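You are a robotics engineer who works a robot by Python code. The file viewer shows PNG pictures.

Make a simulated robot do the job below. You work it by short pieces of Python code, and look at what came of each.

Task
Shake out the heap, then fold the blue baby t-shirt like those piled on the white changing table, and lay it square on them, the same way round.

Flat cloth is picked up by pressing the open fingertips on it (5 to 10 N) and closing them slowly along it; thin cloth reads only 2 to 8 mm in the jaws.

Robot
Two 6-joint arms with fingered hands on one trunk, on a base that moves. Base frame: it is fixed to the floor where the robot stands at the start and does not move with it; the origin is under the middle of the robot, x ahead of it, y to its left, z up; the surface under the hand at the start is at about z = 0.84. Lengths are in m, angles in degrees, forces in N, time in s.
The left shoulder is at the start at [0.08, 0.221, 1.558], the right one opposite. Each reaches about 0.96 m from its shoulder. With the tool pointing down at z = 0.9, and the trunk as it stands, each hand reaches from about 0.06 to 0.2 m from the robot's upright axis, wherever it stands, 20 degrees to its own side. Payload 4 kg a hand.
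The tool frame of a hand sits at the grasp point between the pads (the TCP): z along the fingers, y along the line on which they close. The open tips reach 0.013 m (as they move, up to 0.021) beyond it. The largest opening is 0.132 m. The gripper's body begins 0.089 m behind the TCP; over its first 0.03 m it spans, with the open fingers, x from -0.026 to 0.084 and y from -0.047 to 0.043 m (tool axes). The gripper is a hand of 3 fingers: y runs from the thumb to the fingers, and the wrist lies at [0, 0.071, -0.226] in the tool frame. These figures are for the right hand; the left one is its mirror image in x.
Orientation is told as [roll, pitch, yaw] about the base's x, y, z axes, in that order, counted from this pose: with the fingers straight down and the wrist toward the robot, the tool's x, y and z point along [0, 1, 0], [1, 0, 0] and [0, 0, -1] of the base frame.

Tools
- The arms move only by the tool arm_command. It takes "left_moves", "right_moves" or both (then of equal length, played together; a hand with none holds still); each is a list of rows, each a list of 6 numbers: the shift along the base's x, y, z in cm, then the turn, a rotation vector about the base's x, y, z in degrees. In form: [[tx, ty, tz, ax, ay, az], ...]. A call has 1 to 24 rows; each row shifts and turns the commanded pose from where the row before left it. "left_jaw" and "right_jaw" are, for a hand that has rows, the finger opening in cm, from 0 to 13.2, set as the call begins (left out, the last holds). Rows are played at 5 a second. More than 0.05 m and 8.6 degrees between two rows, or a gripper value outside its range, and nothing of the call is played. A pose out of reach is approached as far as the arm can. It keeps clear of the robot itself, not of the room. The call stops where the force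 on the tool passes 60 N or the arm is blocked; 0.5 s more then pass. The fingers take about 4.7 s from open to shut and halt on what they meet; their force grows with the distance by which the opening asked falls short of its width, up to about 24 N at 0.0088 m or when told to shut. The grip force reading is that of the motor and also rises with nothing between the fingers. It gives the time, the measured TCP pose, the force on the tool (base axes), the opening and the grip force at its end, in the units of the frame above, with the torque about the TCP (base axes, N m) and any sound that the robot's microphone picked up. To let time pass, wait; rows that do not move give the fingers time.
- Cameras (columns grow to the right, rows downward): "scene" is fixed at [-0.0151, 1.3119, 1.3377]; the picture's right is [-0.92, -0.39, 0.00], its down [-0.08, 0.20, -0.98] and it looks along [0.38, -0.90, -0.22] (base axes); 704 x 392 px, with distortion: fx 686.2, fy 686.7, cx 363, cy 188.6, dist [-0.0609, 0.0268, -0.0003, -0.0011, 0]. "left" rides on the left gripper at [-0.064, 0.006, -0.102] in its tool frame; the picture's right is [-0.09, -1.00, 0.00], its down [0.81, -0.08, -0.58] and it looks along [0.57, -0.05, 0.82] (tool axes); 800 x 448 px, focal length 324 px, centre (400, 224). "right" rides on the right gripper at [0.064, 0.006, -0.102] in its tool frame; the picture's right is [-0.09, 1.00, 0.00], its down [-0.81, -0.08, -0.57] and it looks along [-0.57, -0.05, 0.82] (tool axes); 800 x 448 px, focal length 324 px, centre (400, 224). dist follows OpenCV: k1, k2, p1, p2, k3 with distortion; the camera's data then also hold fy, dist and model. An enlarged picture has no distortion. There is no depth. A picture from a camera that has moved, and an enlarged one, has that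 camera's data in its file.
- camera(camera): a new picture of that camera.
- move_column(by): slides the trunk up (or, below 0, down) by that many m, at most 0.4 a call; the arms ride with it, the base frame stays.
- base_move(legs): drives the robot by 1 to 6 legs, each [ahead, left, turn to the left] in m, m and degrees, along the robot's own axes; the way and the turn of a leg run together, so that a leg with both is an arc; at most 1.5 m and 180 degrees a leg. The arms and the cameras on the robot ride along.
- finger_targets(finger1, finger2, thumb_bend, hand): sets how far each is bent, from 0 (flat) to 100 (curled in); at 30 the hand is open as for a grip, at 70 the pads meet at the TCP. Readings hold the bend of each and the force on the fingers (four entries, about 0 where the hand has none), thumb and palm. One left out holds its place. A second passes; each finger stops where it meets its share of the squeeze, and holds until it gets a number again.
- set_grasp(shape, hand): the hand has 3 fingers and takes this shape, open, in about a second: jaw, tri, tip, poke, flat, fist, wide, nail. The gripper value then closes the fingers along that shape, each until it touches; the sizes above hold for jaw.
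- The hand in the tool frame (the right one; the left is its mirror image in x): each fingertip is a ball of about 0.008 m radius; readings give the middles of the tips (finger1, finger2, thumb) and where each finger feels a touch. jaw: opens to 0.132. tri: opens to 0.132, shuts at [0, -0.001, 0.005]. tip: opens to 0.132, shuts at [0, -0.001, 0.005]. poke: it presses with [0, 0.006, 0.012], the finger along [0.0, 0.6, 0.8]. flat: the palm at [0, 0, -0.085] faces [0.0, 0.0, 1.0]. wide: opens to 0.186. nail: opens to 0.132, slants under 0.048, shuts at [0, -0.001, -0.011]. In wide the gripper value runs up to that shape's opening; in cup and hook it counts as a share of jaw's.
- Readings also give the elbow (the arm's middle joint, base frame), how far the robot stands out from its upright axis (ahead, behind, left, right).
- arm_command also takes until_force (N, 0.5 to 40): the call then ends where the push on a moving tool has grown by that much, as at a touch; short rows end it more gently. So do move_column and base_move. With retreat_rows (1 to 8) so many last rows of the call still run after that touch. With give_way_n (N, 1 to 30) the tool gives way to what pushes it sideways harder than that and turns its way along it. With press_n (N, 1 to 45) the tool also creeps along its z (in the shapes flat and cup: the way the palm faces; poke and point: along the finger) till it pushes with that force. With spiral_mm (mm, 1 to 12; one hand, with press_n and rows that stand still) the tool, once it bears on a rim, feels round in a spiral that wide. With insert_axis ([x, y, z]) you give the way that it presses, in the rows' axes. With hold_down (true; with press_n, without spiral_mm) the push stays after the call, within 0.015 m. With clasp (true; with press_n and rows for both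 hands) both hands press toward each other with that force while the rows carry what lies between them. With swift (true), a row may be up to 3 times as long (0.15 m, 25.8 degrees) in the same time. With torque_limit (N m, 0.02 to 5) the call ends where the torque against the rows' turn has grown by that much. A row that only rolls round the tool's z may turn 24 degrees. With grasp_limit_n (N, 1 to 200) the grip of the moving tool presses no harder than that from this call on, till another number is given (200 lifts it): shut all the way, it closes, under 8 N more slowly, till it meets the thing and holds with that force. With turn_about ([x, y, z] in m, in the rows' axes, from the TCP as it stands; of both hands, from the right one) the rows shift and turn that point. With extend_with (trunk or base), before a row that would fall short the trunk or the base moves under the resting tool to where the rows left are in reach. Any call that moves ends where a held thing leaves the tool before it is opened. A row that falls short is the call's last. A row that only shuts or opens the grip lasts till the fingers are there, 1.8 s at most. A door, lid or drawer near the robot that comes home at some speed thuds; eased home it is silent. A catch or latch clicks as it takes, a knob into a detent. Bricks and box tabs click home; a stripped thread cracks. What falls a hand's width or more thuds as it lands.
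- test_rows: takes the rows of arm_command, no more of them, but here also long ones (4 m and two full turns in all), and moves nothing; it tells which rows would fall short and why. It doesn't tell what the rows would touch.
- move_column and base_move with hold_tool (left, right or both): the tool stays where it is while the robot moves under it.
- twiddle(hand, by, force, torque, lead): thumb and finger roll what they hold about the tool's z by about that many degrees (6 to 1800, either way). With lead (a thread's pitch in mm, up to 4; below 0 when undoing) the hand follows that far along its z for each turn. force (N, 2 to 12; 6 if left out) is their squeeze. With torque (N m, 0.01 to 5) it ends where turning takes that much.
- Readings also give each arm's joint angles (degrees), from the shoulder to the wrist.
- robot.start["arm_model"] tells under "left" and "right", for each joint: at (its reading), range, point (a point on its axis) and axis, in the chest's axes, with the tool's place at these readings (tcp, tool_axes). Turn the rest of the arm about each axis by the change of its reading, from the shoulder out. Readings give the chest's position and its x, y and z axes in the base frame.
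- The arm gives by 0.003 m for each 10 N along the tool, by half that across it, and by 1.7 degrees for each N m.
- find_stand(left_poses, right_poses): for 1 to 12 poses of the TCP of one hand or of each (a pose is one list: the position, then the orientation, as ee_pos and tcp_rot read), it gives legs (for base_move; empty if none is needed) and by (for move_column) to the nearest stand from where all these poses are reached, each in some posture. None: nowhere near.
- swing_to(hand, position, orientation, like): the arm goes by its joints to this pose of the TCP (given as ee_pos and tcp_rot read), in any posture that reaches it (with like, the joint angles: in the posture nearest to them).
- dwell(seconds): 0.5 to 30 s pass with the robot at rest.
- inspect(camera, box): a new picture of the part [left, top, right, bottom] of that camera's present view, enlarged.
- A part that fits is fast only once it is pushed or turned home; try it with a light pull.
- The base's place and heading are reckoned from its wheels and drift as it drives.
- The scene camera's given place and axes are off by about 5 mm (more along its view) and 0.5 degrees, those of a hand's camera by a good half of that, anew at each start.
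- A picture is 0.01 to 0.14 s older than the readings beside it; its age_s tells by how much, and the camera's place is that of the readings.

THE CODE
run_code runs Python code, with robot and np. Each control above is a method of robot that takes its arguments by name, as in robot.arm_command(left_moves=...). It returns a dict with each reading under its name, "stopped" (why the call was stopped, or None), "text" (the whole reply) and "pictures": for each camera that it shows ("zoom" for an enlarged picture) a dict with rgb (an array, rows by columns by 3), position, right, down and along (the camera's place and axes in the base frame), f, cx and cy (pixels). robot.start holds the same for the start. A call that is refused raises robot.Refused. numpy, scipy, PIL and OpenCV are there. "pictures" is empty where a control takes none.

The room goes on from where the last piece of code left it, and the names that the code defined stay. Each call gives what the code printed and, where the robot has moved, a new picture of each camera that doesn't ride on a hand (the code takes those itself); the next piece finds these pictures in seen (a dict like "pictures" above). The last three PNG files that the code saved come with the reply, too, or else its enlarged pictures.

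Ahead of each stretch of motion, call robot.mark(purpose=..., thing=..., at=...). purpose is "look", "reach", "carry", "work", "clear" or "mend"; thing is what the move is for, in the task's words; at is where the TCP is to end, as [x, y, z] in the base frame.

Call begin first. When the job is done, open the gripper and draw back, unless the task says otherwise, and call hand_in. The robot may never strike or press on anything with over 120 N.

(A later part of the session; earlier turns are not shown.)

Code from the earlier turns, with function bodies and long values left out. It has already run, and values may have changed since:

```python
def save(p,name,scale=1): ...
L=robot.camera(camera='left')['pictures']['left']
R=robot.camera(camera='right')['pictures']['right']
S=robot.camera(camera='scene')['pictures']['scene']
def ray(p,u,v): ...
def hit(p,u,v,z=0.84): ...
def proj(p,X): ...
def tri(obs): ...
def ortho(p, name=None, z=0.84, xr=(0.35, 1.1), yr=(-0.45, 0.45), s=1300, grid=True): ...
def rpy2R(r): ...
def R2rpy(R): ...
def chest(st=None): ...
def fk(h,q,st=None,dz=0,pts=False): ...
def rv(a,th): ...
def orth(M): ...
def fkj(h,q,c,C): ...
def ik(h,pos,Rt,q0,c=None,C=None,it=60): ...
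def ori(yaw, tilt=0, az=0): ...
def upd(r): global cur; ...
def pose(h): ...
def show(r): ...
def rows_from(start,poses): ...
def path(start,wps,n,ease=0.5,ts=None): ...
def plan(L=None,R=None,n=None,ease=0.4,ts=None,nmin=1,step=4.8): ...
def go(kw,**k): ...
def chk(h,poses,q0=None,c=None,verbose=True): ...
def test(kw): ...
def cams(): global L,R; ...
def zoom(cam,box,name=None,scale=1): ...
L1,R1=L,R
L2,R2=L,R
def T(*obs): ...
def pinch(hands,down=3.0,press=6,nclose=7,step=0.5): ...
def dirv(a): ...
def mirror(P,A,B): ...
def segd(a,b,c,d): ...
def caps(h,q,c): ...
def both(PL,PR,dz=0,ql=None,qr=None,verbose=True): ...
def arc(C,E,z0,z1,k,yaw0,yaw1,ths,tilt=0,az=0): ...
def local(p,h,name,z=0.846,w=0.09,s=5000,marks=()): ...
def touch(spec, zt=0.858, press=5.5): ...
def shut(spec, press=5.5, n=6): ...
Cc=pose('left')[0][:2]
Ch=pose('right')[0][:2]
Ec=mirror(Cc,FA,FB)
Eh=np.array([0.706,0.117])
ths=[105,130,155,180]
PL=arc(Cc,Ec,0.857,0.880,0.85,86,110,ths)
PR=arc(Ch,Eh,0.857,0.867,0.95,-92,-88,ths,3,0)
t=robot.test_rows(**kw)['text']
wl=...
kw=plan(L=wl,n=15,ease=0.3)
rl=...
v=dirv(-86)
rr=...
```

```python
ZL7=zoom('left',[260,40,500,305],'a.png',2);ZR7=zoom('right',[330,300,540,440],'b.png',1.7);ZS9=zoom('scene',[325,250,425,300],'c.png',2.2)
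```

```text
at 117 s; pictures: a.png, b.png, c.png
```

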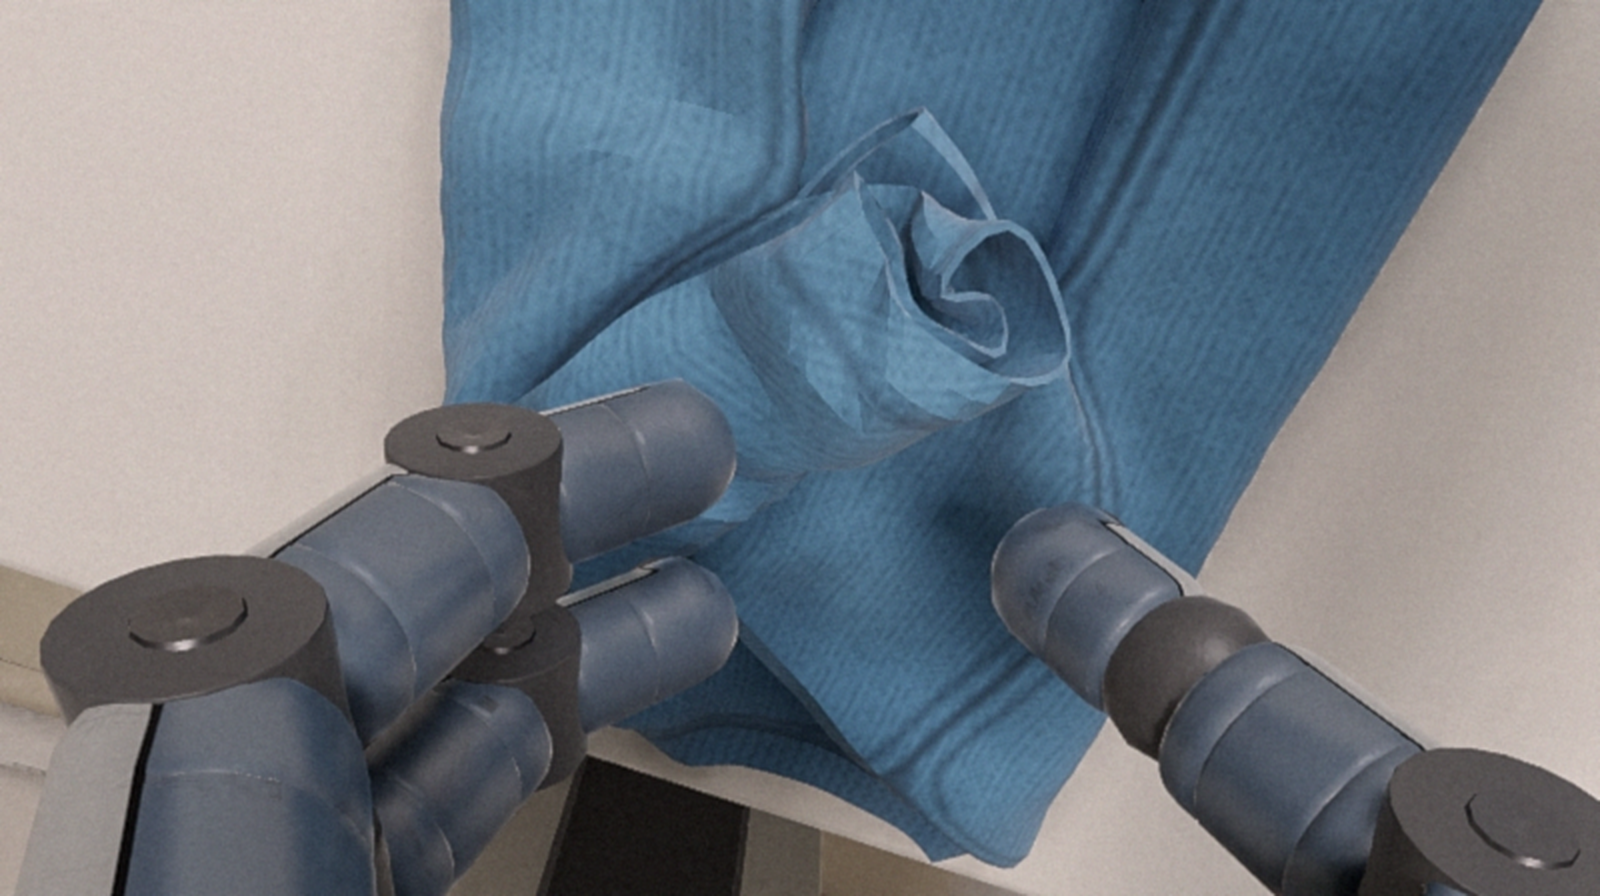

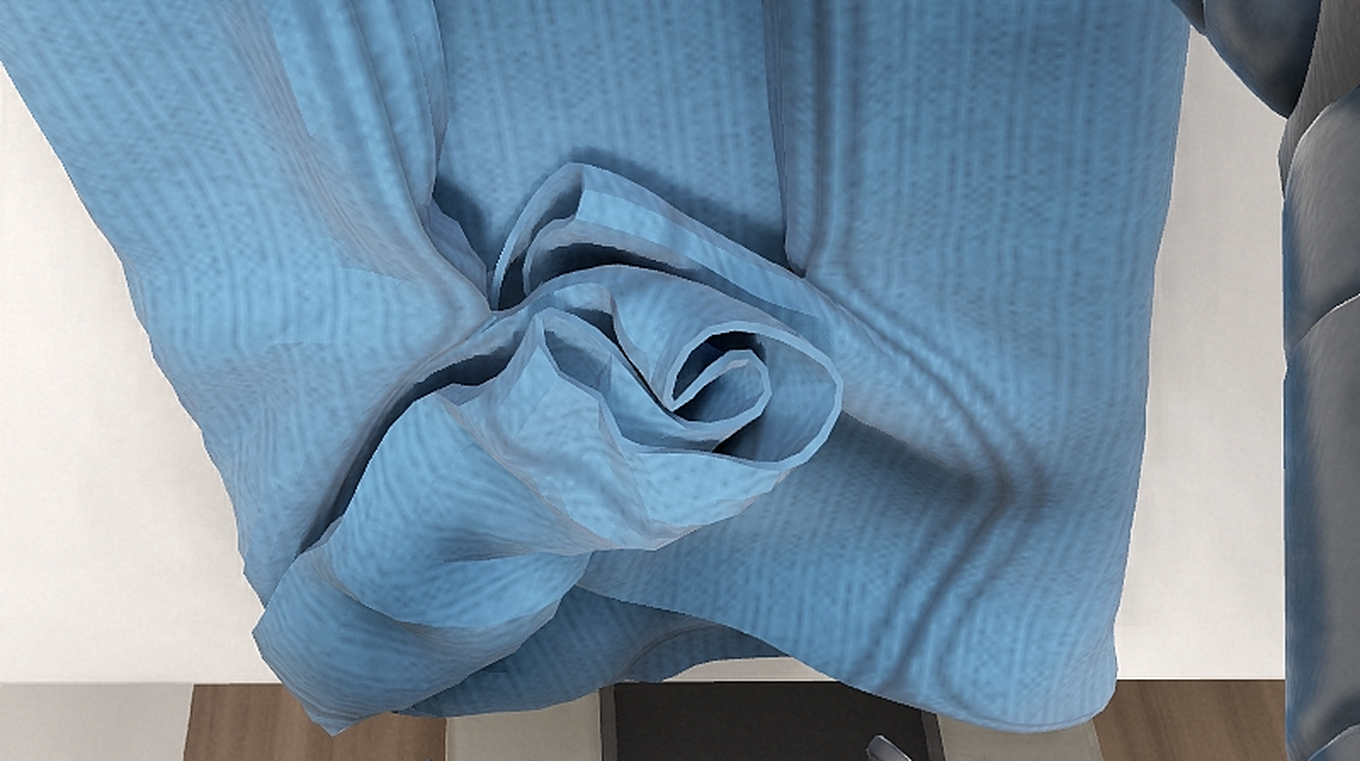

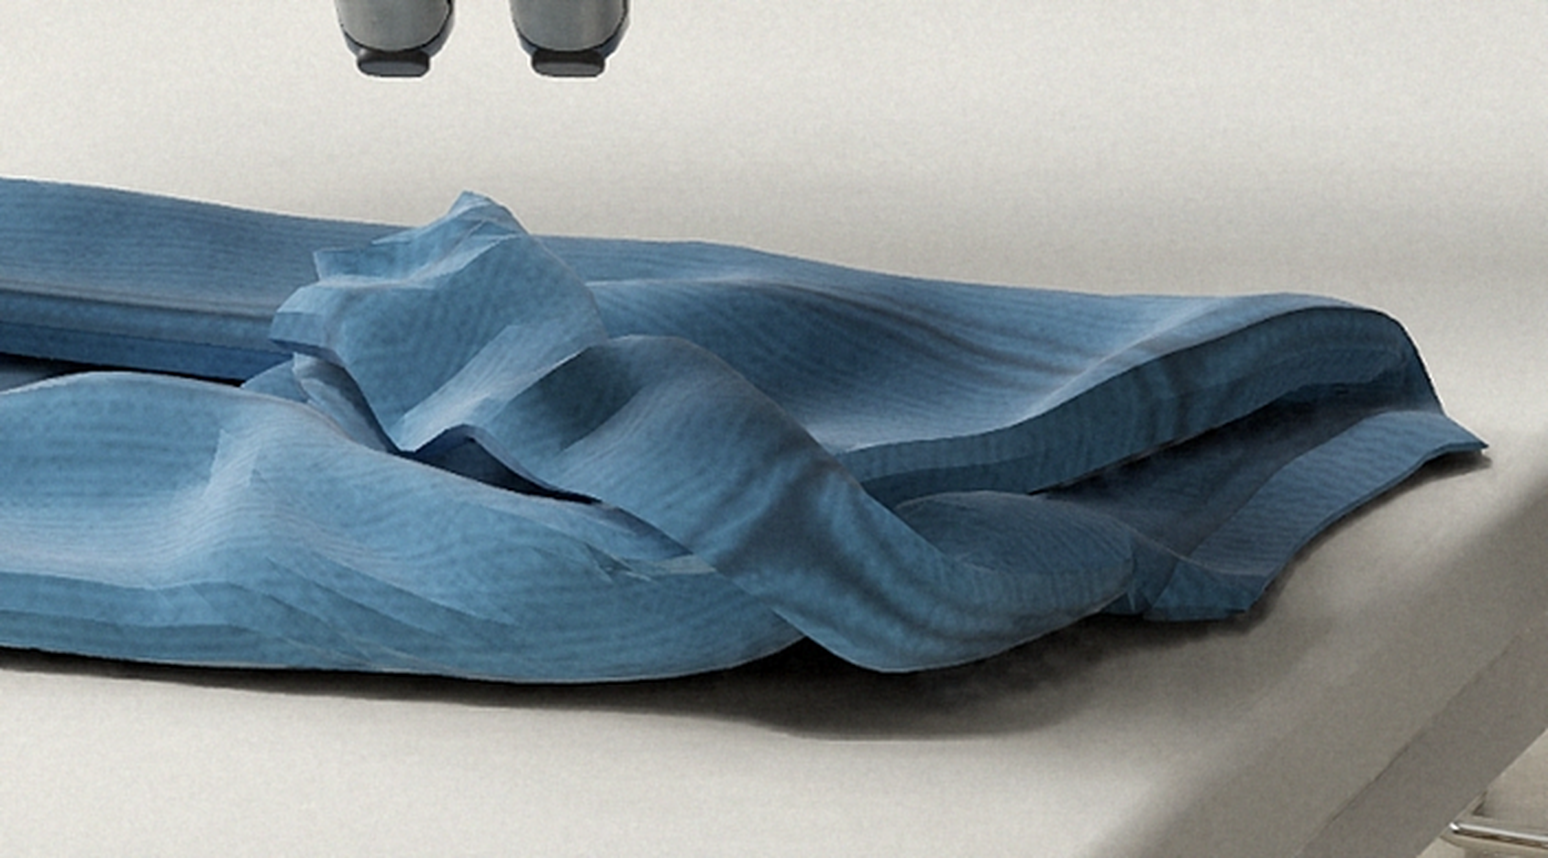

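```python
P={'corner':[(ZL7,2,857,178),(ZR7,1.7,540,315)],'kink':[(ZL7,2,712,268),(ZR7,1.7,440,390)],'uend':[(ZL7,2,922,192),(ZR7,1.7,608,290)],'ubot':[(ZL7,2,1068,350),(ZR7,1.7,840,385)],'rcuff':[(ZL7,2,922,110),(ZR7,1.7,580,165)],'underarm':[(ZL7,2,800,190),(ZR7,1.7,490,310)]}
for k,o in P.items():
    X,e=T(*o);print(k,X,np.array(e).tolist(),proj(ZS9,X)*2.2)
for uv in [(470,428),(520,480),(600,500),(690,555),(800,640),(890,672),(1130,590),(1245,608)]:
    d=ray(ZS9,uv[0]/2.2,uv[1]/2.2);o=ZS9['position']
    print(uv,[ (np.round(o+d*(y-o[1])/d[1],3).tolist(),np.round(proj(ZR7,o+d*(y-o[1])/d[1])*1.7).tolist()) for y in (0.06,0.09,0.105,0.12)])
ortho(L,'a.png',z=0.865,xr=(0.40,0.60),yr=(-0.05,0.17),s=5000);
```

```text
corner [0.556 0.07  0.864] [[-1.0, -0.6], [1.3, 0.1]] [292.055 318.211]
kink [0.535 0.085 0.861] [[-1.8, -1.0], [2.4, 0.1]] [388.884 394.576]
uend [0.557 0.061 0.862] [[-1.1, -0.7], [1.5, 0.2]] [311.789 313.674]
ubot [0.547 0.031 0.869] [[2.5, 1.6], [-4.0, -1.3]] [468.858 204.548]
rcuff [0.565 0.064 0.847] [[-1.3, -0.9], [1.9, 0.2]] [251.976 416.579]
underarm [0.55  0.077 0.859] [[-1.9, -1.2], [2.6, 0.2]] [310.825 375.758]
(470, 428) [([0.534, 0.06, 0.848], [614.0, 309.0]), ([0.521, 0.09, 0.86], [418.0, 439.0]), ([0.514, 0.105, 0.866], [320.0, 505.0]), ([0.508, 0.12, 0.871], [221.0, 571.0])]
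(520, 480) [([0.526, 0.06, 0.842], [612.0, 303.0]), ([0.513, 0.09, 0.853], [424.0, 429.0]), ([0.507, 0.105, 0.859], [328.0, 492.0]), ([0.501, 0.12, 0.865], [232.0, 556.0])]
(600, 500) [([0.515, 0.06, 0.84], [613.0, 343.0]), ([0.502, 0.09, 0.852], [429.0, 465.0]), ([0.496, 0.105, 0.858], [336.0, 526.0]), ([0.489, 0.12, 0.864], [243.0, 589.0])]
(690, 555) [([0.501, 0.06, 0.834], [613.0, 360.0]), ([0.489, 0.09, 0.847], [436.0, 476.0]), ([0.483, 0.105, 0.853], [347.0, 536.0]), ([0.477, 0.12, 0.859], [257.0, 595.0])]
(800, 640) [([0.485, 0.06, 0.825], [611.0, 365.0]), ([0.473, 0.09, 0.837], [444.0, 476.0]), ([0.467, 0.105, 0.843], [360.0, 532.0]), ([0.461, 0.12, 0.849], [274.0, 588.0])]
(890, 672) [([0.472, 0.06, 0.822], [612.0, 396.0]), ([0.461, 0.09, 0.834], [450.0, 503.0]), ([0.455, 0.105, 0.841], [367.0, 557.0]), ([0.449, 0.12, 0.847], [284.0, 612.0])]
(1130, 590) [([0.438, 0.06, 0.839], [620.0, 591.0]), ([0.427, 0.09, 0.851], [460.0, 694.0]), ([0.422, 0.105, 0.857], [378.0, 746.0]), ([0.417, 0.12, 0.863], [296.0, 799.0])]
(1245, 608) [([0.422, 0.06, 0.839], [621.0, 637.0]), ([0.412, 0.09, 0.851], [465.0, 736.0]), ([0.406, 0.105, 0.857], [386.0, 787.0]), ([0.401, 0.12, 0.862], [305.0, 838.0])]
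at 117 s; pictures: a.png
```

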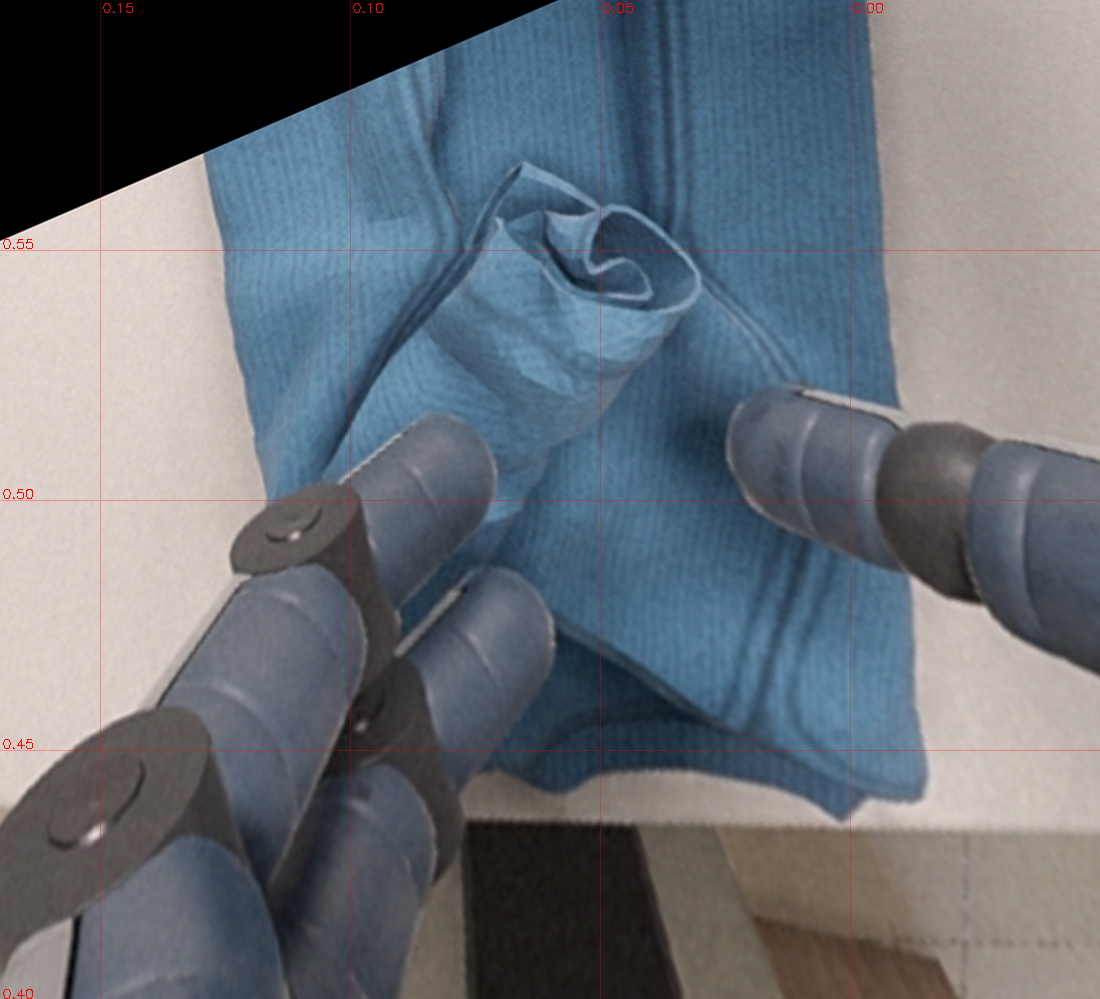

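```python
Sx=robot.camera(camera='scene')['pictures']['scene']
ZF=zoom('scene',[330,250,704,392],'a.png',2)
ortho(S,'b.png',z=0.0,xr=(-0.3,2.0),yr=(-1.9,-0.1),s=480,grid=False)
for n,uv in dict(drawerL=(405,326),drawerR=(597,357),scaleFL=(603,366),scaleFR=(655,376),scaleBL=(612,342),tubfoot=(300,352),tubfoot2=(150,327)).items(): print(n,hit(S,*uv,z=0.0))
R0p=None
for n,uv in dict(scaleA=(1165,457),scaleB=(1160,565)).items(): print(n,hit(R1,uv[0]/1.5,uv[1]/1.5,z=0.02))
for n,uv in dict(scaleA=(1130,520),scaleB=(1113,610),plinth=(1172,505),plinth2=(1198,370)).items(): print(n,hit(L1,uv[0]/1.5,uv[1]/1.5,z=0.02))
ortho(R2,'c.png',z=0.0,xr=(-0.3,1.8),yr=(-1.6,0.0),s=480,grid=False);
```

```text
drawerL [ 0.983 -1.547  0.   ]
drawerR [ 0.11  -1.555  0.   ]
scaleFL [ 0.079 -1.477  0.   ]
scaleFR [-0.125 -1.465 -0.   ]
scaleBL [ 0.059 -1.735  0.   ]
tubfoot [ 1.31  -1.109  0.   ]
tubfoot2 [ 2.085 -1.058  0.   ]
scaleA [ 0.08  -1.428  0.02 ]
scaleB [-0.195 -1.421  0.02 ]
scaleA [ 0.081 -1.407  0.02 ]
scaleB [-0.18  -1.405  0.02 ]
plinth [ 0.13 -1.52  0.02]
plinth2 [ 0.505 -1.521  0.02 ]
at 117 s; pictures: a.png, b.png, c.png
```

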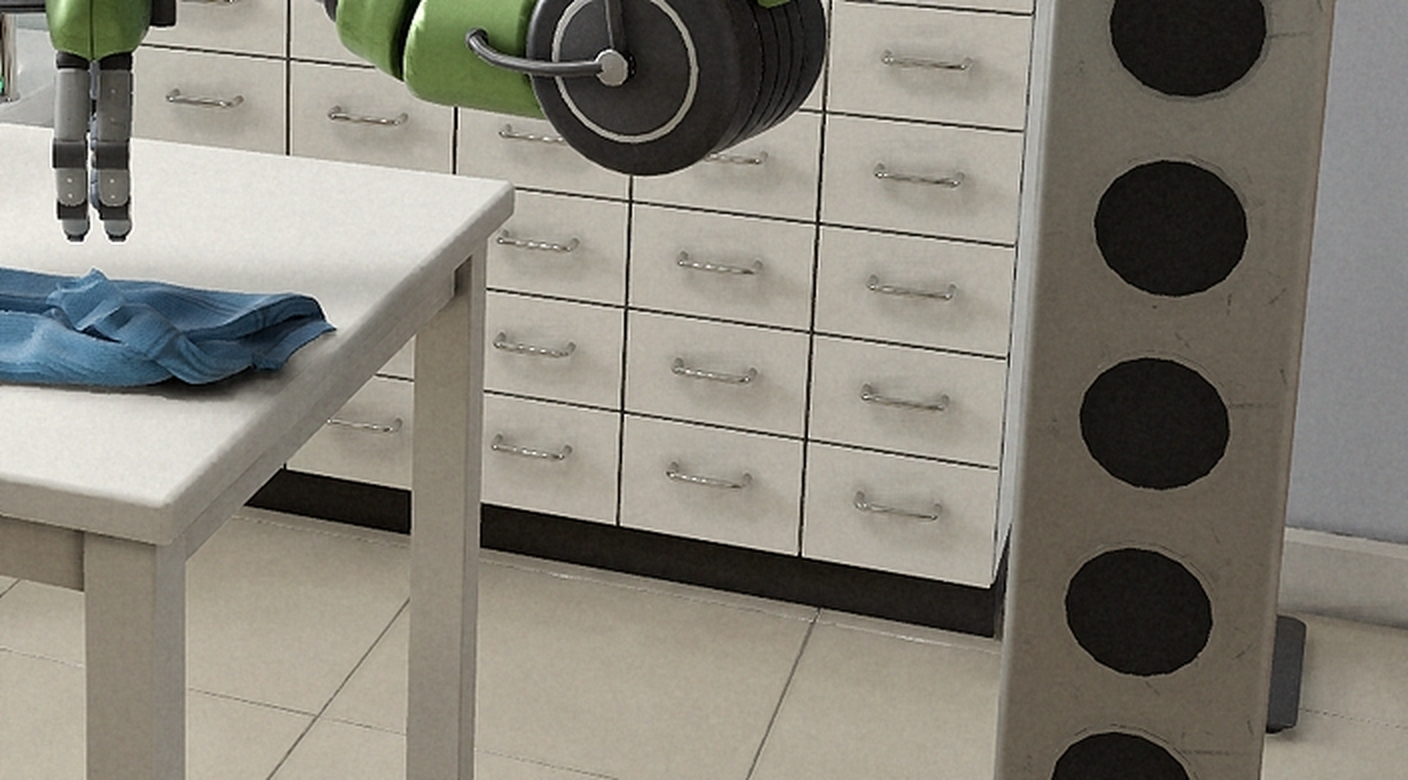

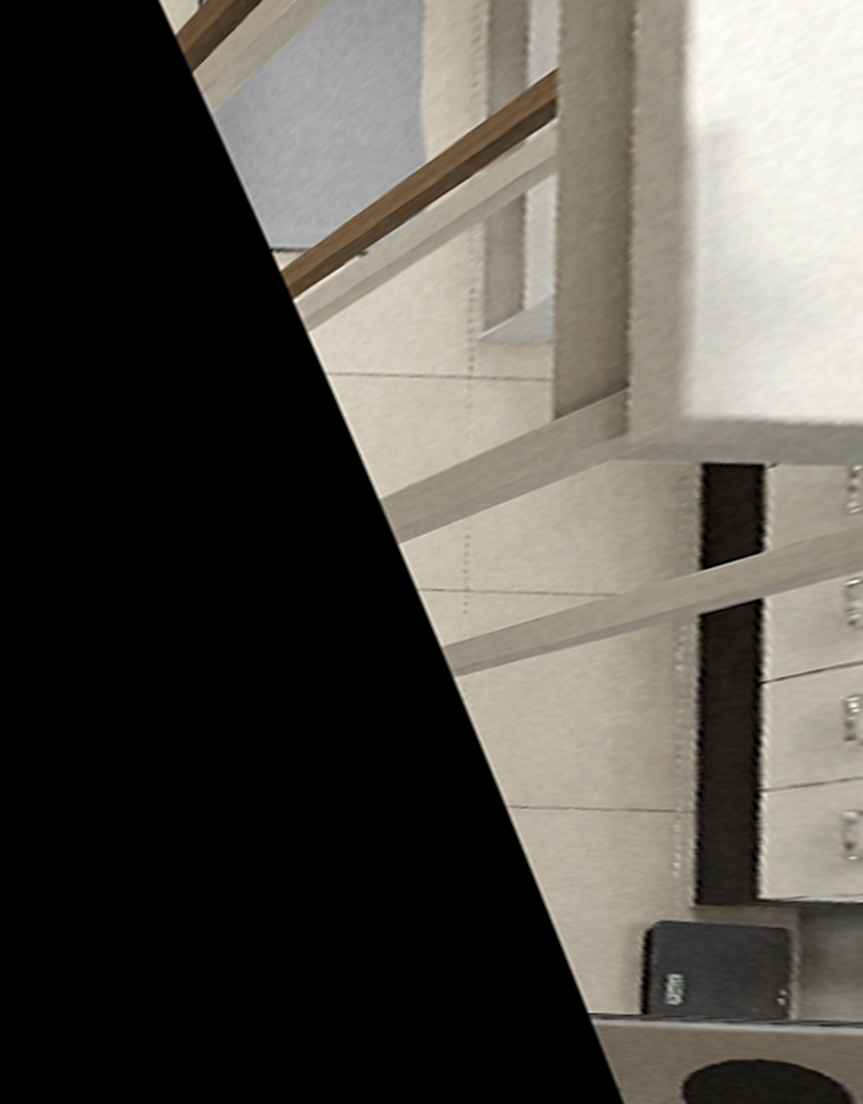

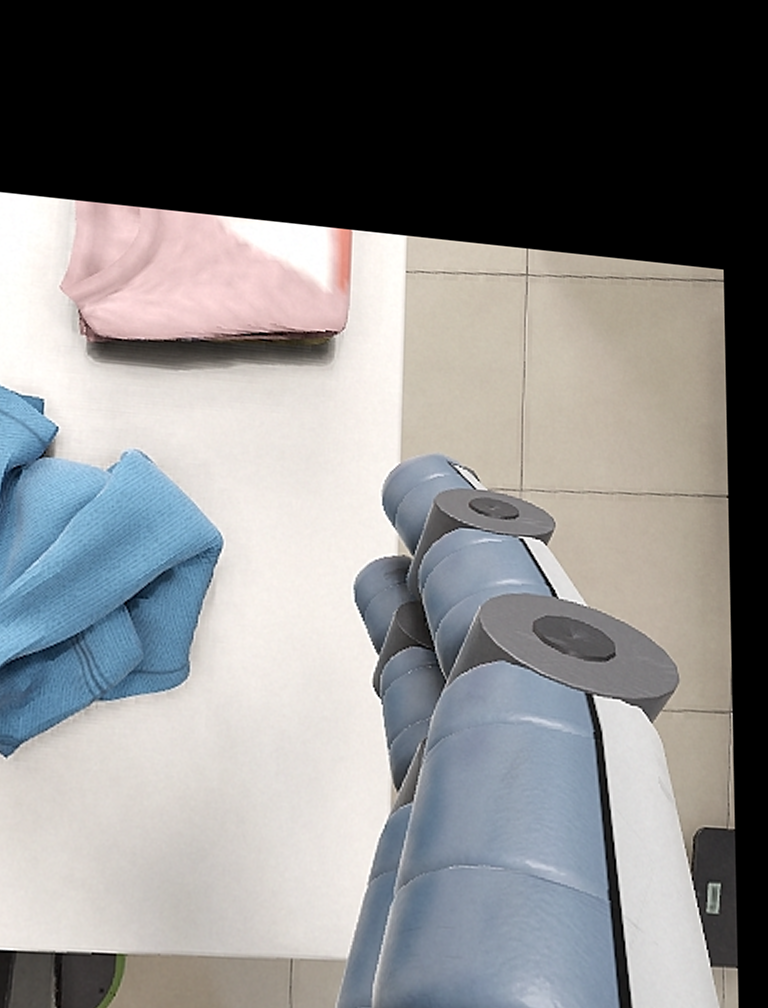

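```python
def ori2(h,yaw,lean=0,tilt=0,az=6):
    a=yaw-90 if h=='right' else yaw+90
    Q=ori(yaw,lean,a)
    ax=np.array([np.sin(np.radians(az)),-np.cos(np.radians(az)),0])
    return rv(ax,np.radians(tilt))@Q
for lean in (0,6,12):
    print('lean',lean)
    for (yl,yr,tl,pl,pr) in [(150,-138,0,(0.470,0.100,0.857),(0.452,-0.003,0.857)),(155,-143,0,(0.585,0.112,0.975),(0.595,0.012,0.995)),(160,-148,-15,(0.698,0.124,0.89),(0.7375,0.028,0.89)),(160,-148,0,(0.698,0.124,0.89),(0.7375,0.028,0.89))]:
        both([(pl,ori2('left',yl,lean,tl))],[(pr,ori2('right',yr,lean,tl))],ql=[-15,-10,0,110,15,-60,160],qr=[-25,-10,0,110,15,-60,160])
```

```text
lean 0
[0.47  0.1   0.857] [-20 -21 115   8 -55 168] 0.0 | [ 0.452 -0.003  0.857] [-36 -16 111   6 -56 172] 0.5 | clear 0.011 wrist-wrist
[0.585 0.112 0.975] [-13  -1 118   8 -77 169] 0.0 | [0.595 0.012 0.995] [-28   8 110   6 -79 172] 0.0 | clear 0.006 wrist-wrist
[0.698 0.124 0.89 ] [ -7  22  74  12 -72 168] 0.0 | [0.738 0.028 0.89 ] [-21  38  47  12 -61 168] 0.0 | clear 0.008 wrist-wrist
[0.698 0.124 0.89 ] [ -9  12  87   8 -60 168] 0.0 | [0.738 0.028 0.89 ] [-23  26  66   7 -53 169] 0.0 | clear 0.008 wrist-wrist
lean 6
[0.47  0.1   0.857] [-15 -20 114  17 -57 163] 0.0 | [ 0.452 -0.003  0.857] [-33 -15 111  13 -57 170] 0.0 | clear 0.029 fing-fing
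[0.585 0.112 0.975] [ -9  -1 117  15 -78 168] 0.0 | [0.595 0.012 0.995] [-25   8 109  13 -79 172] 0.0 | clear 0.027 fing-fing
[0.698 0.124 0.89 ] [ -5  23  73  17 -72 168] 0.0 | [0.738 0.028 0.89 ] [-19  40  44  18 -61 166] 0.0 | clear 0.029 fing-fing
[0.698 0.124 0.89 ] [ -6  13  85  15 -61 166] 0.0 | [0.738 0.028 0.89 ] [-20  27  65  15 -54 166] 0.0 | clear 0.029 fing-fing
lean 12
[0.47  0.1   0.857] [-10 -19 113  25 -60 159] 0.0 | [ 0.452 -0.003  0.857] [-28 -14 109  21 -59 165] 0.0 | clear 0.037 fing-fing
[0.585 0.112 0.975] [ -6   0 115  22 -79 168] 0.0 | [0.595 0.012 0.995] [-21   9 108  19 -80 172] 0.0 | clear 0.036 fing-fing
[0.698 0.124 0.89 ] [ -2  24  70  23 -72 167] 0.0 | [0.738 0.028 0.89 ] [-17  42  40  25 -60 164] 0.0 | clear 0.038 fing-fing
[0.698 0.124 0.89 ] [ -3  14  84  22 -62 164] 0.0 | [0.738 0.028 0.89 ] [-18  28  62  22 -55 163] 0.0 | clear 0.038 fing-fing
at 117 s; pictures: none, as the robot has not moved
```

```python
wl=[((0.49,0.105,0.92),ori2('left',128,3)),((0.462,0.113,0.905),ori2('left',144,6)),((0.454,0.110,0.890),ori2('left',150,7))]
wr=[((0.63,-0.03,0.92),ori2('right',-105,3,1)),((0.50,-0.04,0.912),ori2('right',-126,6)),((0.439,-0.016,0.890),ori2('right',-136,7))]
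ts=[1,2,2.8]
both(path(pose('left'),wl,8,0.4,ts),path(pose('right'),wr,8,0.4,ts))
kw=plan(L=wl,R=wr,ease=0.4,n=13,ts=ts)
t=robot.test_rows(**kw)['text'];print(t[:200])
if 'short' not in t:
    robot.mark(purpose='reach',thing='blue baby t-shirt, both shoulders',at=[0.439,-0.016,0.857])
    r=go(kw,left_jaw=3.8,right_jaw=3.8)
    cams();local(L,'left','a.png',z=0.853);local(R,'right','b.png',z=0.853);zoom('scene',[325,240,435,305],'c.png',2)
```

```text
[0.52  0.074 0.924] [-14  -7 115  32 -82 130] 0.0 | [0.694 0.033 0.914] [-20  25  72  37 -80 110] 0.0 | clear 0.060 cam-wrist
[0.506 0.092 0.922] [-12 -11 118  30 -80 134] 0.0 | [ 0.668 -0.005  0.918] [-17  19  82  37 -83 116] 0.0 | clear 0.092 wrist-wrist
[0.491 0.105 0.92 ] [-11 -14 120  28 -77 140] 0.0 | [ 0.632 -0.029  0.92 ] [-15  12  91  35 -84 123] 0.0 | clear 0.102 wrist-wrist
[0.477 0.11  0.915] [-11 -17 122  26 -73 146] 0.0 | [ 0.579 -0.036  0.918] [-16   4 102  33 -81 133] 0.0 | clear 0.092 wrist-wrist
[0.465 0.113 0.908] [-11 -20 123  23 -69 152] 0.0 | [ 0.519 -0.04   0.914] [-19  -6 112  28 -76 144] 0.0 | clear 0.082 wrist-wrist
[0.459 0.113 0.901] [-11 -21 123  21 -66 157] 0.0 | [ 0.48  -0.038  0.908] [-22 -12 116  24 -72 152] 0.0 | clear 0.076 fing-fing
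[0.455 0.112 0.895] [-12 -22 122  20 -64 160] 0.0 | [ 0.454 -0.027  0.899] [-26 -16 118  20 -67 160] 0.0 | clear 0.064 fing-fing
[0.454 0.11  0.89 ] [-13 -23 122  18 -63 162] 0.0 | [ 0.439 -0.016  0.89 ] [-31 -18 118  16 -63 167] 0.0 | clear 0.052 fing-fing
every row is in reach
left fingertips at the last pose, as now bent (base frame): [[0.439, 0.132, 0.884], [0.427, 0.111, 0.887], [0.474, 0.098, 0.886]]
right fingertips at the last pose, as now bent (
t 120.4 stopped None
left [0.454 0.11  0.89 ] [6.7, -0.2, 149.8] F [0.4, 0.3, 0.9] gap 0.0388 grip 0.0 ff [0.1, 0.1, 0.0, 0.0, 0.1, 0.0] q [-13.2, -23.0, 0.0, 122.0, 17.9, -62.6, 162.5]
right [ 0.439 -0.017  0.89 ] [-6.8, -0.1, -136.2] F [0.3, -0.2, 0.3] gap 0.0382 grip 0.0 ff [0.1, 0.0, 0.0, 0.1, 0.0, 0.0] q [-31.1, -18.0, 0.0, 118.3, 15.0, -62.6, 167.4]
at 120 s; pictures: scene, a.png, b.png, c.png
```

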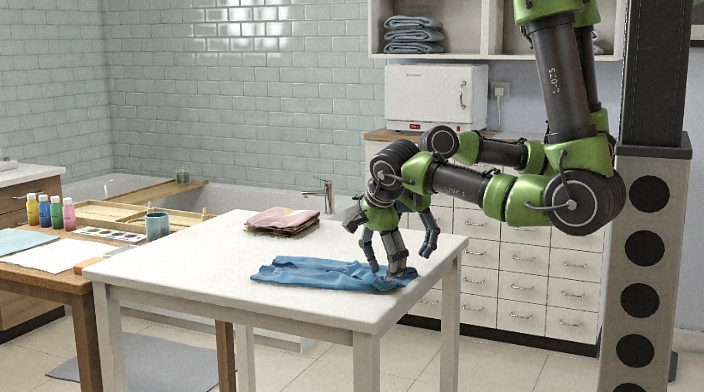

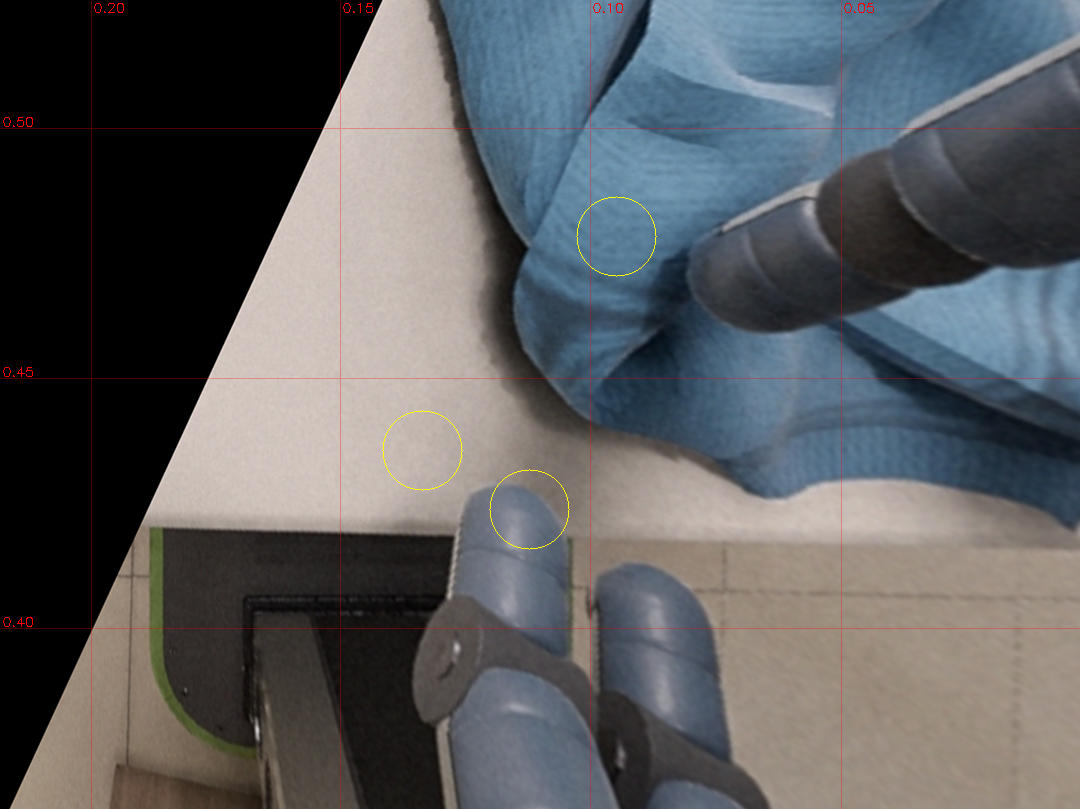

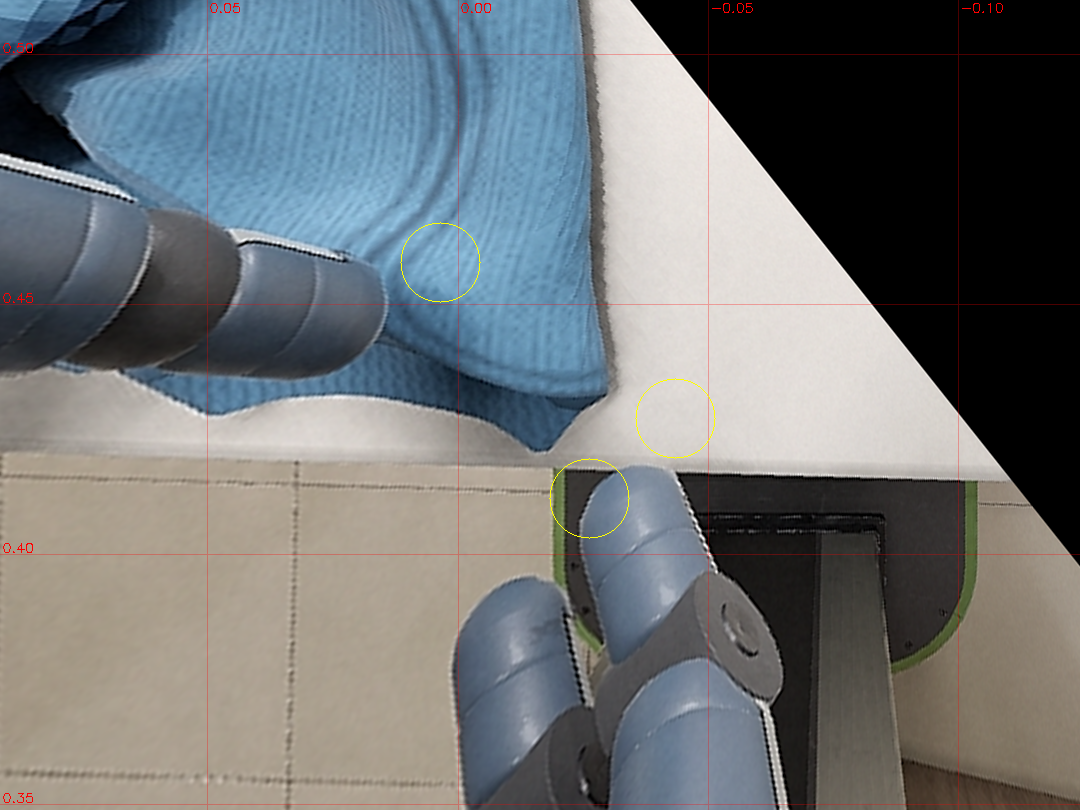

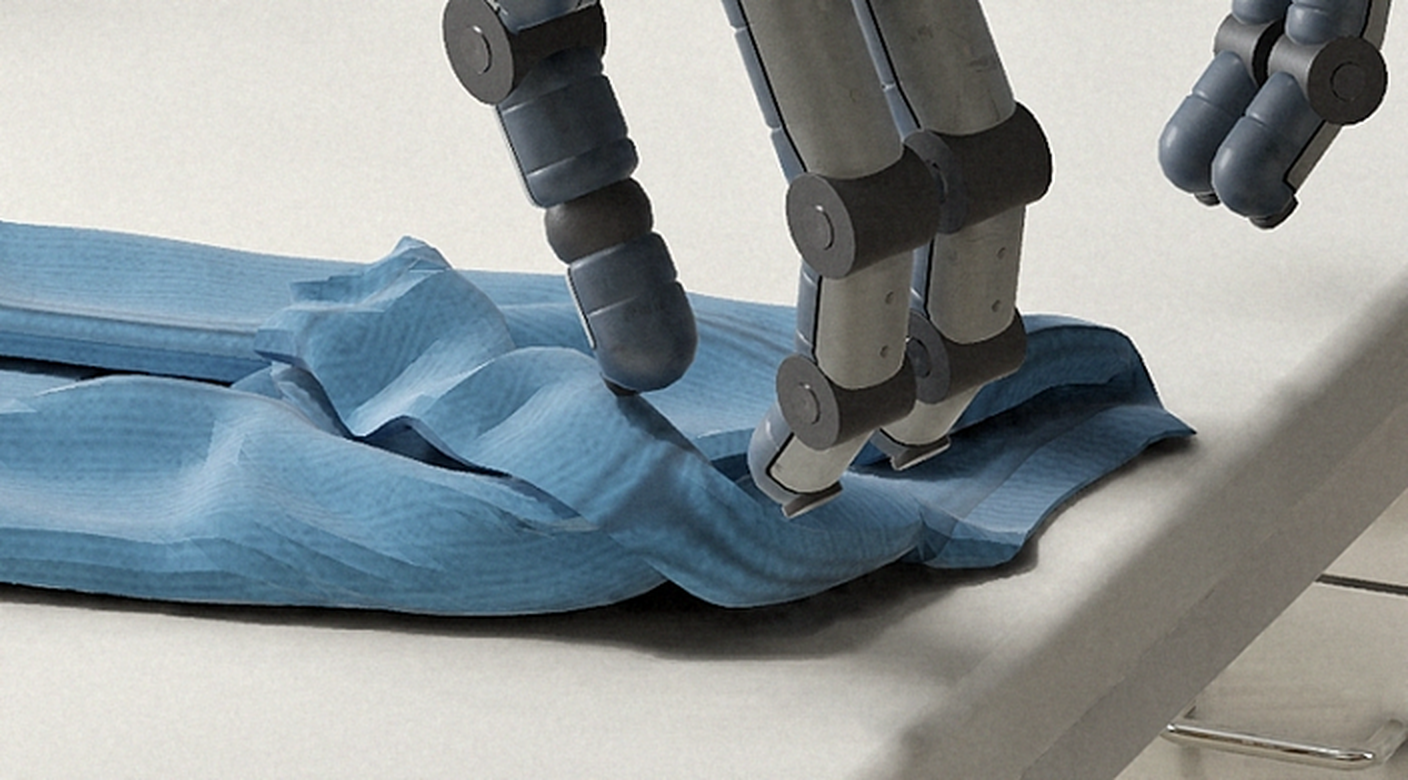

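```python
touch({'left':(0.451,0.105),'right':(0.437,-0.018)},zt=0.861)
def shut(spec,press=5.5,n=6,tail=4):
    kw={h+'_moves':[[100*s[0]/n,100*s[1]/n,0,0,0,0]]*n+[[0,0,0,0,0,0]]*tail for h,s in spec.items()}
    r=go(kw,press_n=press,**{h+'_jaw':0 for h in spec})
    for h in spec: print(h,r[h+'_fingertips'])
    return r
shut({'left':-0.017*dirv(150),'right':-0.017*dirv(-136)})
cams();save(L,'l.png',1.2);save(R,'r.png',1.2)
zoom('scene',[325,240,435,305],'c.png',2);
```

```text
t 122.9 stopped stopped in row 7 (right hand): the force on the tool changed by as much as was asked; the commanded pose now lies on the row's line, as far along as the tool got
left [0.451 0.105 0.858] [6.7, -0.1, 149.9] F [0.6, 0.7, 2.7] gap 0.0376 grip 0.0 ff [0.0, 0.1, 0.0, 0.1, 0.0, 0.1] q [-14.7, -23.3, 0.0, 116.7, 17.9, -56.7, 162.1]
right [ 0.437 -0.018  0.857] [-6.8, 0.1, -136.2] F [-0.8, 0.0, 3.2] gap 0.0376 grip 0.0 ff [0.1, 0.0, 0.1, 0.0, 0.0, 0.1] q [-31.0, -18.4, 0.0, 113.2, 16.0, -57.0, 165.5]
t 124.0 stopped None
left [0.451 0.105 0.857] [6.7, 0.0, 149.8] F [0.1, 0.7, 4.8] gap 0.0371 grip 0.0 ff [0.0, 0.1, 0.0, 0.0, 0.0, 0.0] q [-14.5, -23.3, 0.0, 116.6, 18.1, -56.6, 161.8]
right [ 0.436 -0.018  0.857] [-6.7, 0.2, -136.2] F [0.0, -0.9, 4.7] gap 0.0379 grip 0.1 ff [0.1, 0.0, 0.0, 0.1, 0.1, 0.1] q [-31.1, -18.5, 0.0, 113.2, 15.9, -56.9, 165.6]
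t 126.9 stopped None
left [0.465 0.097 0.857] [7.1, -0.2, 149.8] F [0.0, 0.1, 3.3] gap 0.0 grip 23.8 ff [0.1, 0.0, 0.0, 0.1, 0.1, 0.0] q [-15.3, -20.7, 0.0, 114.8, 17.7, -57.5, 163.1]
right [ 0.45  -0.005  0.857] [-6.8, 0.2, -136.2] F [0.3, 0.3, 4.1] gap 0.0 grip 23.5 ff [0.1, 0.0, 0.0, 0.0, 0.0, 0.0] q [-31.9, -15.8, 0.0, 111.0, 15.3, -57.3, 166.6]
left [[-0.0114, 0.0085, 0.0062], [0.012, 0.0047, 0.006], [0.0, -0.0103, 0.0033]]
right [[0.0121, 0.0043, 0.0047], [-0.0111, 0.0035, 0.0062], [0.0002, -0.0076, 0.0046]]
at 127 s; pictures: scene, l.png, r.png, c.png
```

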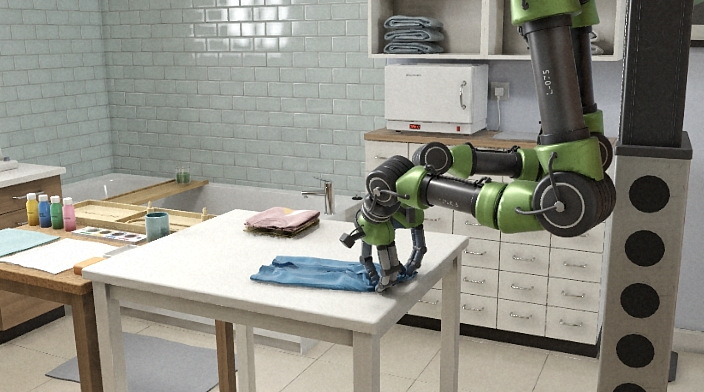

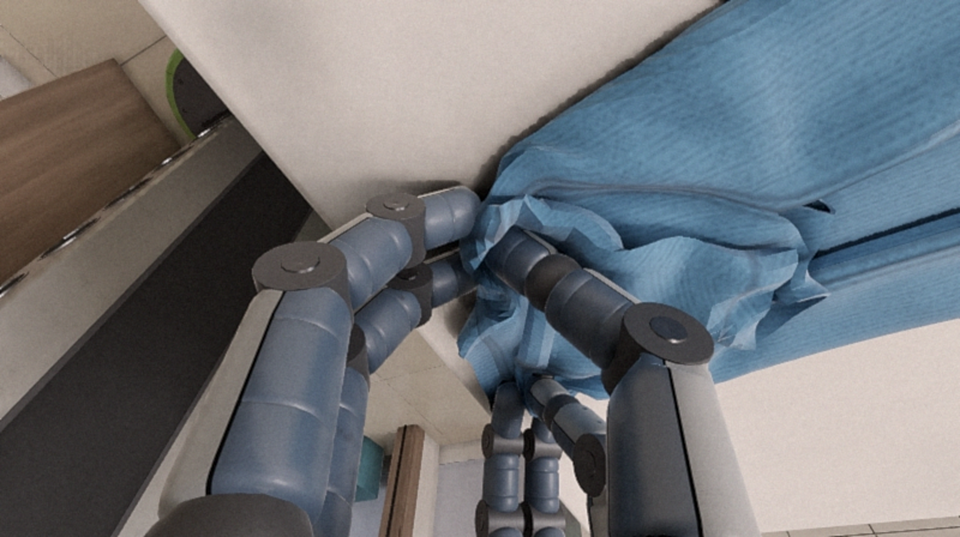

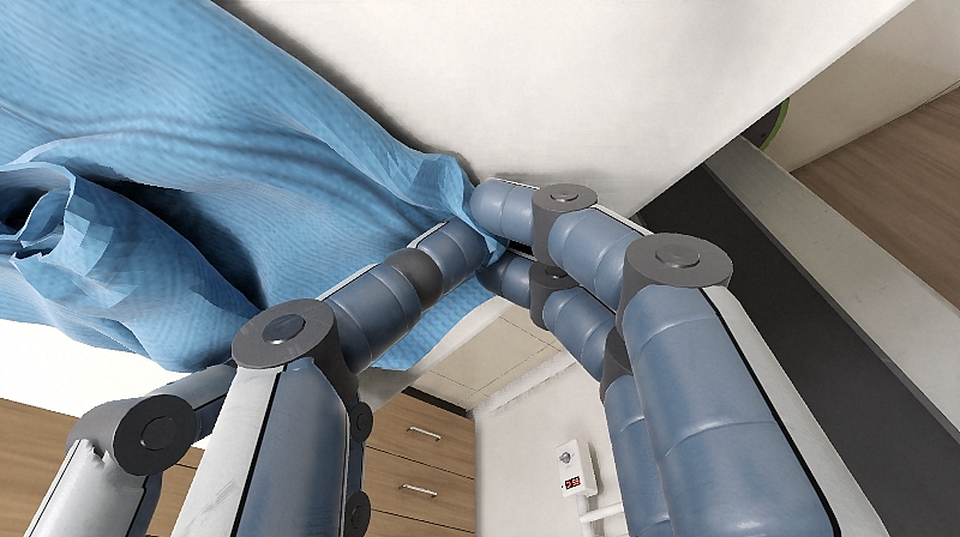

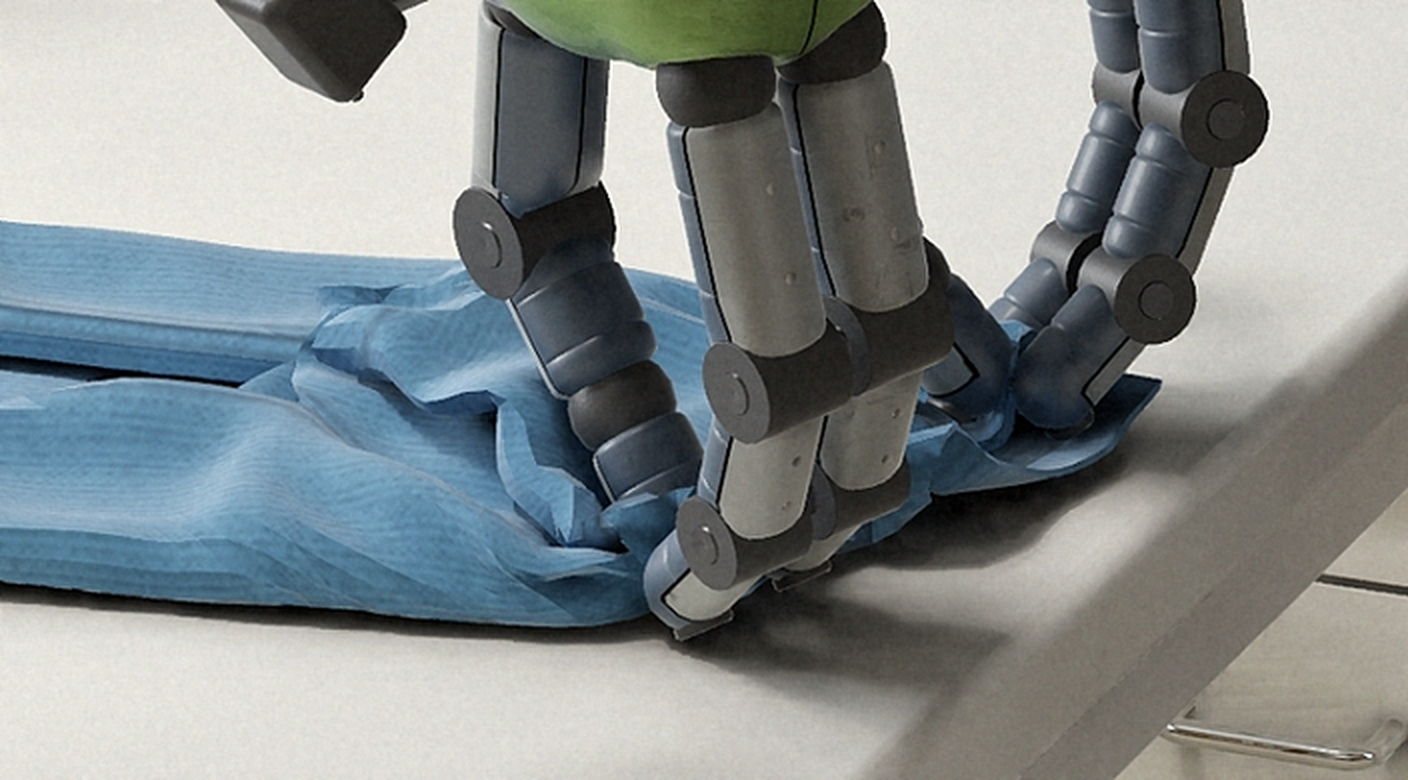

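```python
Cl=pose('left')[0][:2];Cr=pose('right')[0][:2]
MA=np.array([0.5894,0.0623]);MB=MA+dirv(96.2)
El,Er=mirror(Cl,MA,MB),mirror(Cr,MA,MB);print(El,Er)
def harc(h,C,E,ths,z1=0.89,k=0.95):
    out=[];rho=np.linalg.norm(E-C)/2
    for th in ths:
        f=(1-np.cos(np.radians(th)))/2
        yaw=np.interp(th,[0,90,180],[150,152,160] if h=='left' else [-136,-139,-148])
        tl=np.interp(th,[0,45,90,180],[0,5,0,-12])
        out.append((np.r_[C+(E-C)*f,0.857+(z1-0.857)*f*f+k*rho*np.sin(np.radians(th))],ori2(h,yaw,7,tl)))
    return out
ths=[20,40,60,80,100]
PL,PR=harc('left',Cl,El,ths),harc('right',Cr,Er,ths)
both(PL,PR)
kw=plan(L=PL,R=PR,n=14,ease=0.4)
t=robot.test_rows(**kw)['text'];print(t[:200])
if 'short' not in t:
    robot.mark(purpose='work',thing='blue baby t-shirt: fold in half, collar to hem',at=[float(Er[0]),float(Er[1]),0.885])
    r=go(kw)
    cams();save(L,'l.png',1.2);save(R,'r.png',1.2)
    zoom('scene',[230,180,440,298],'z.png',2.2)
```

```text
[0.704 0.123] [0.741 0.027]
[0.472 0.097 0.896] [-15 -20 121  16 -61 165] 0.0 | [ 0.458 -0.004  0.905] [-31 -15 118  14 -63 168] 0.0 | clear 0.028 fing-fing
[0.493 0.1   0.931] [-14 -18 124  15 -65 166] 0.0 | [ 0.484 -0.001  0.947] [-30 -11 121  13 -68 169] 0.0 | clear 0.028 fing-fing
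[0.525 0.103 0.958] [-12 -12 124  16 -72 166] 0.0 | [0.522 0.003 0.979] [-27  -4 120  14 -76 169] 0.0 | clear 0.028 fing-fing
[0.564 0.107 0.975] [-10  -4 119  17 -78 166] 0.0 | [0.57  0.008 1.   ] [-24   5 114  16 -81 168] 0.0 | clear 0.028 fing-fing
[0.605 0.112 0.981] [ -8   4 112  18 -81 166] 0.0 | [0.62  0.013 1.005] [-22  14 104  17 -82 168] 0.0 | clear 0.028 fing-fing
every row is in reach
left fingertips at the last pose, as now bent (base frame): [[0.604, 0.126, 0.972], [0.596, 0.103, 0.975], [0.614, 0.107, 0.975]]
right fingertips at the last pose, as now bent (
t 130.7 stopped None
left [0.606 0.112 0.979] [7.6, -0.8, 153.1] F [0.4, 0.1, 0.5] gap 0.0 grip 24.2 ff [0.1, 0.0, 0.0, 0.0, 0.0, 0.0] q [-7.8, 3.0, 0.0, 113.5, 17.9, -80.6, 166.5]
right [0.62  0.013 1.004] [-7.8, -1.6, -140.0] F [-0.3, -0.3, 0.1] gap 0.0 grip 11.1 ff [0.0, 0.1, 0.1, 0.0, 0.0, 0.0] q [-22.5, 13.1, 0.0, 105.1, 16.7, -82.6, 168.5]
at 132 s; pictures: scene, l.png, r.png, z.png
```

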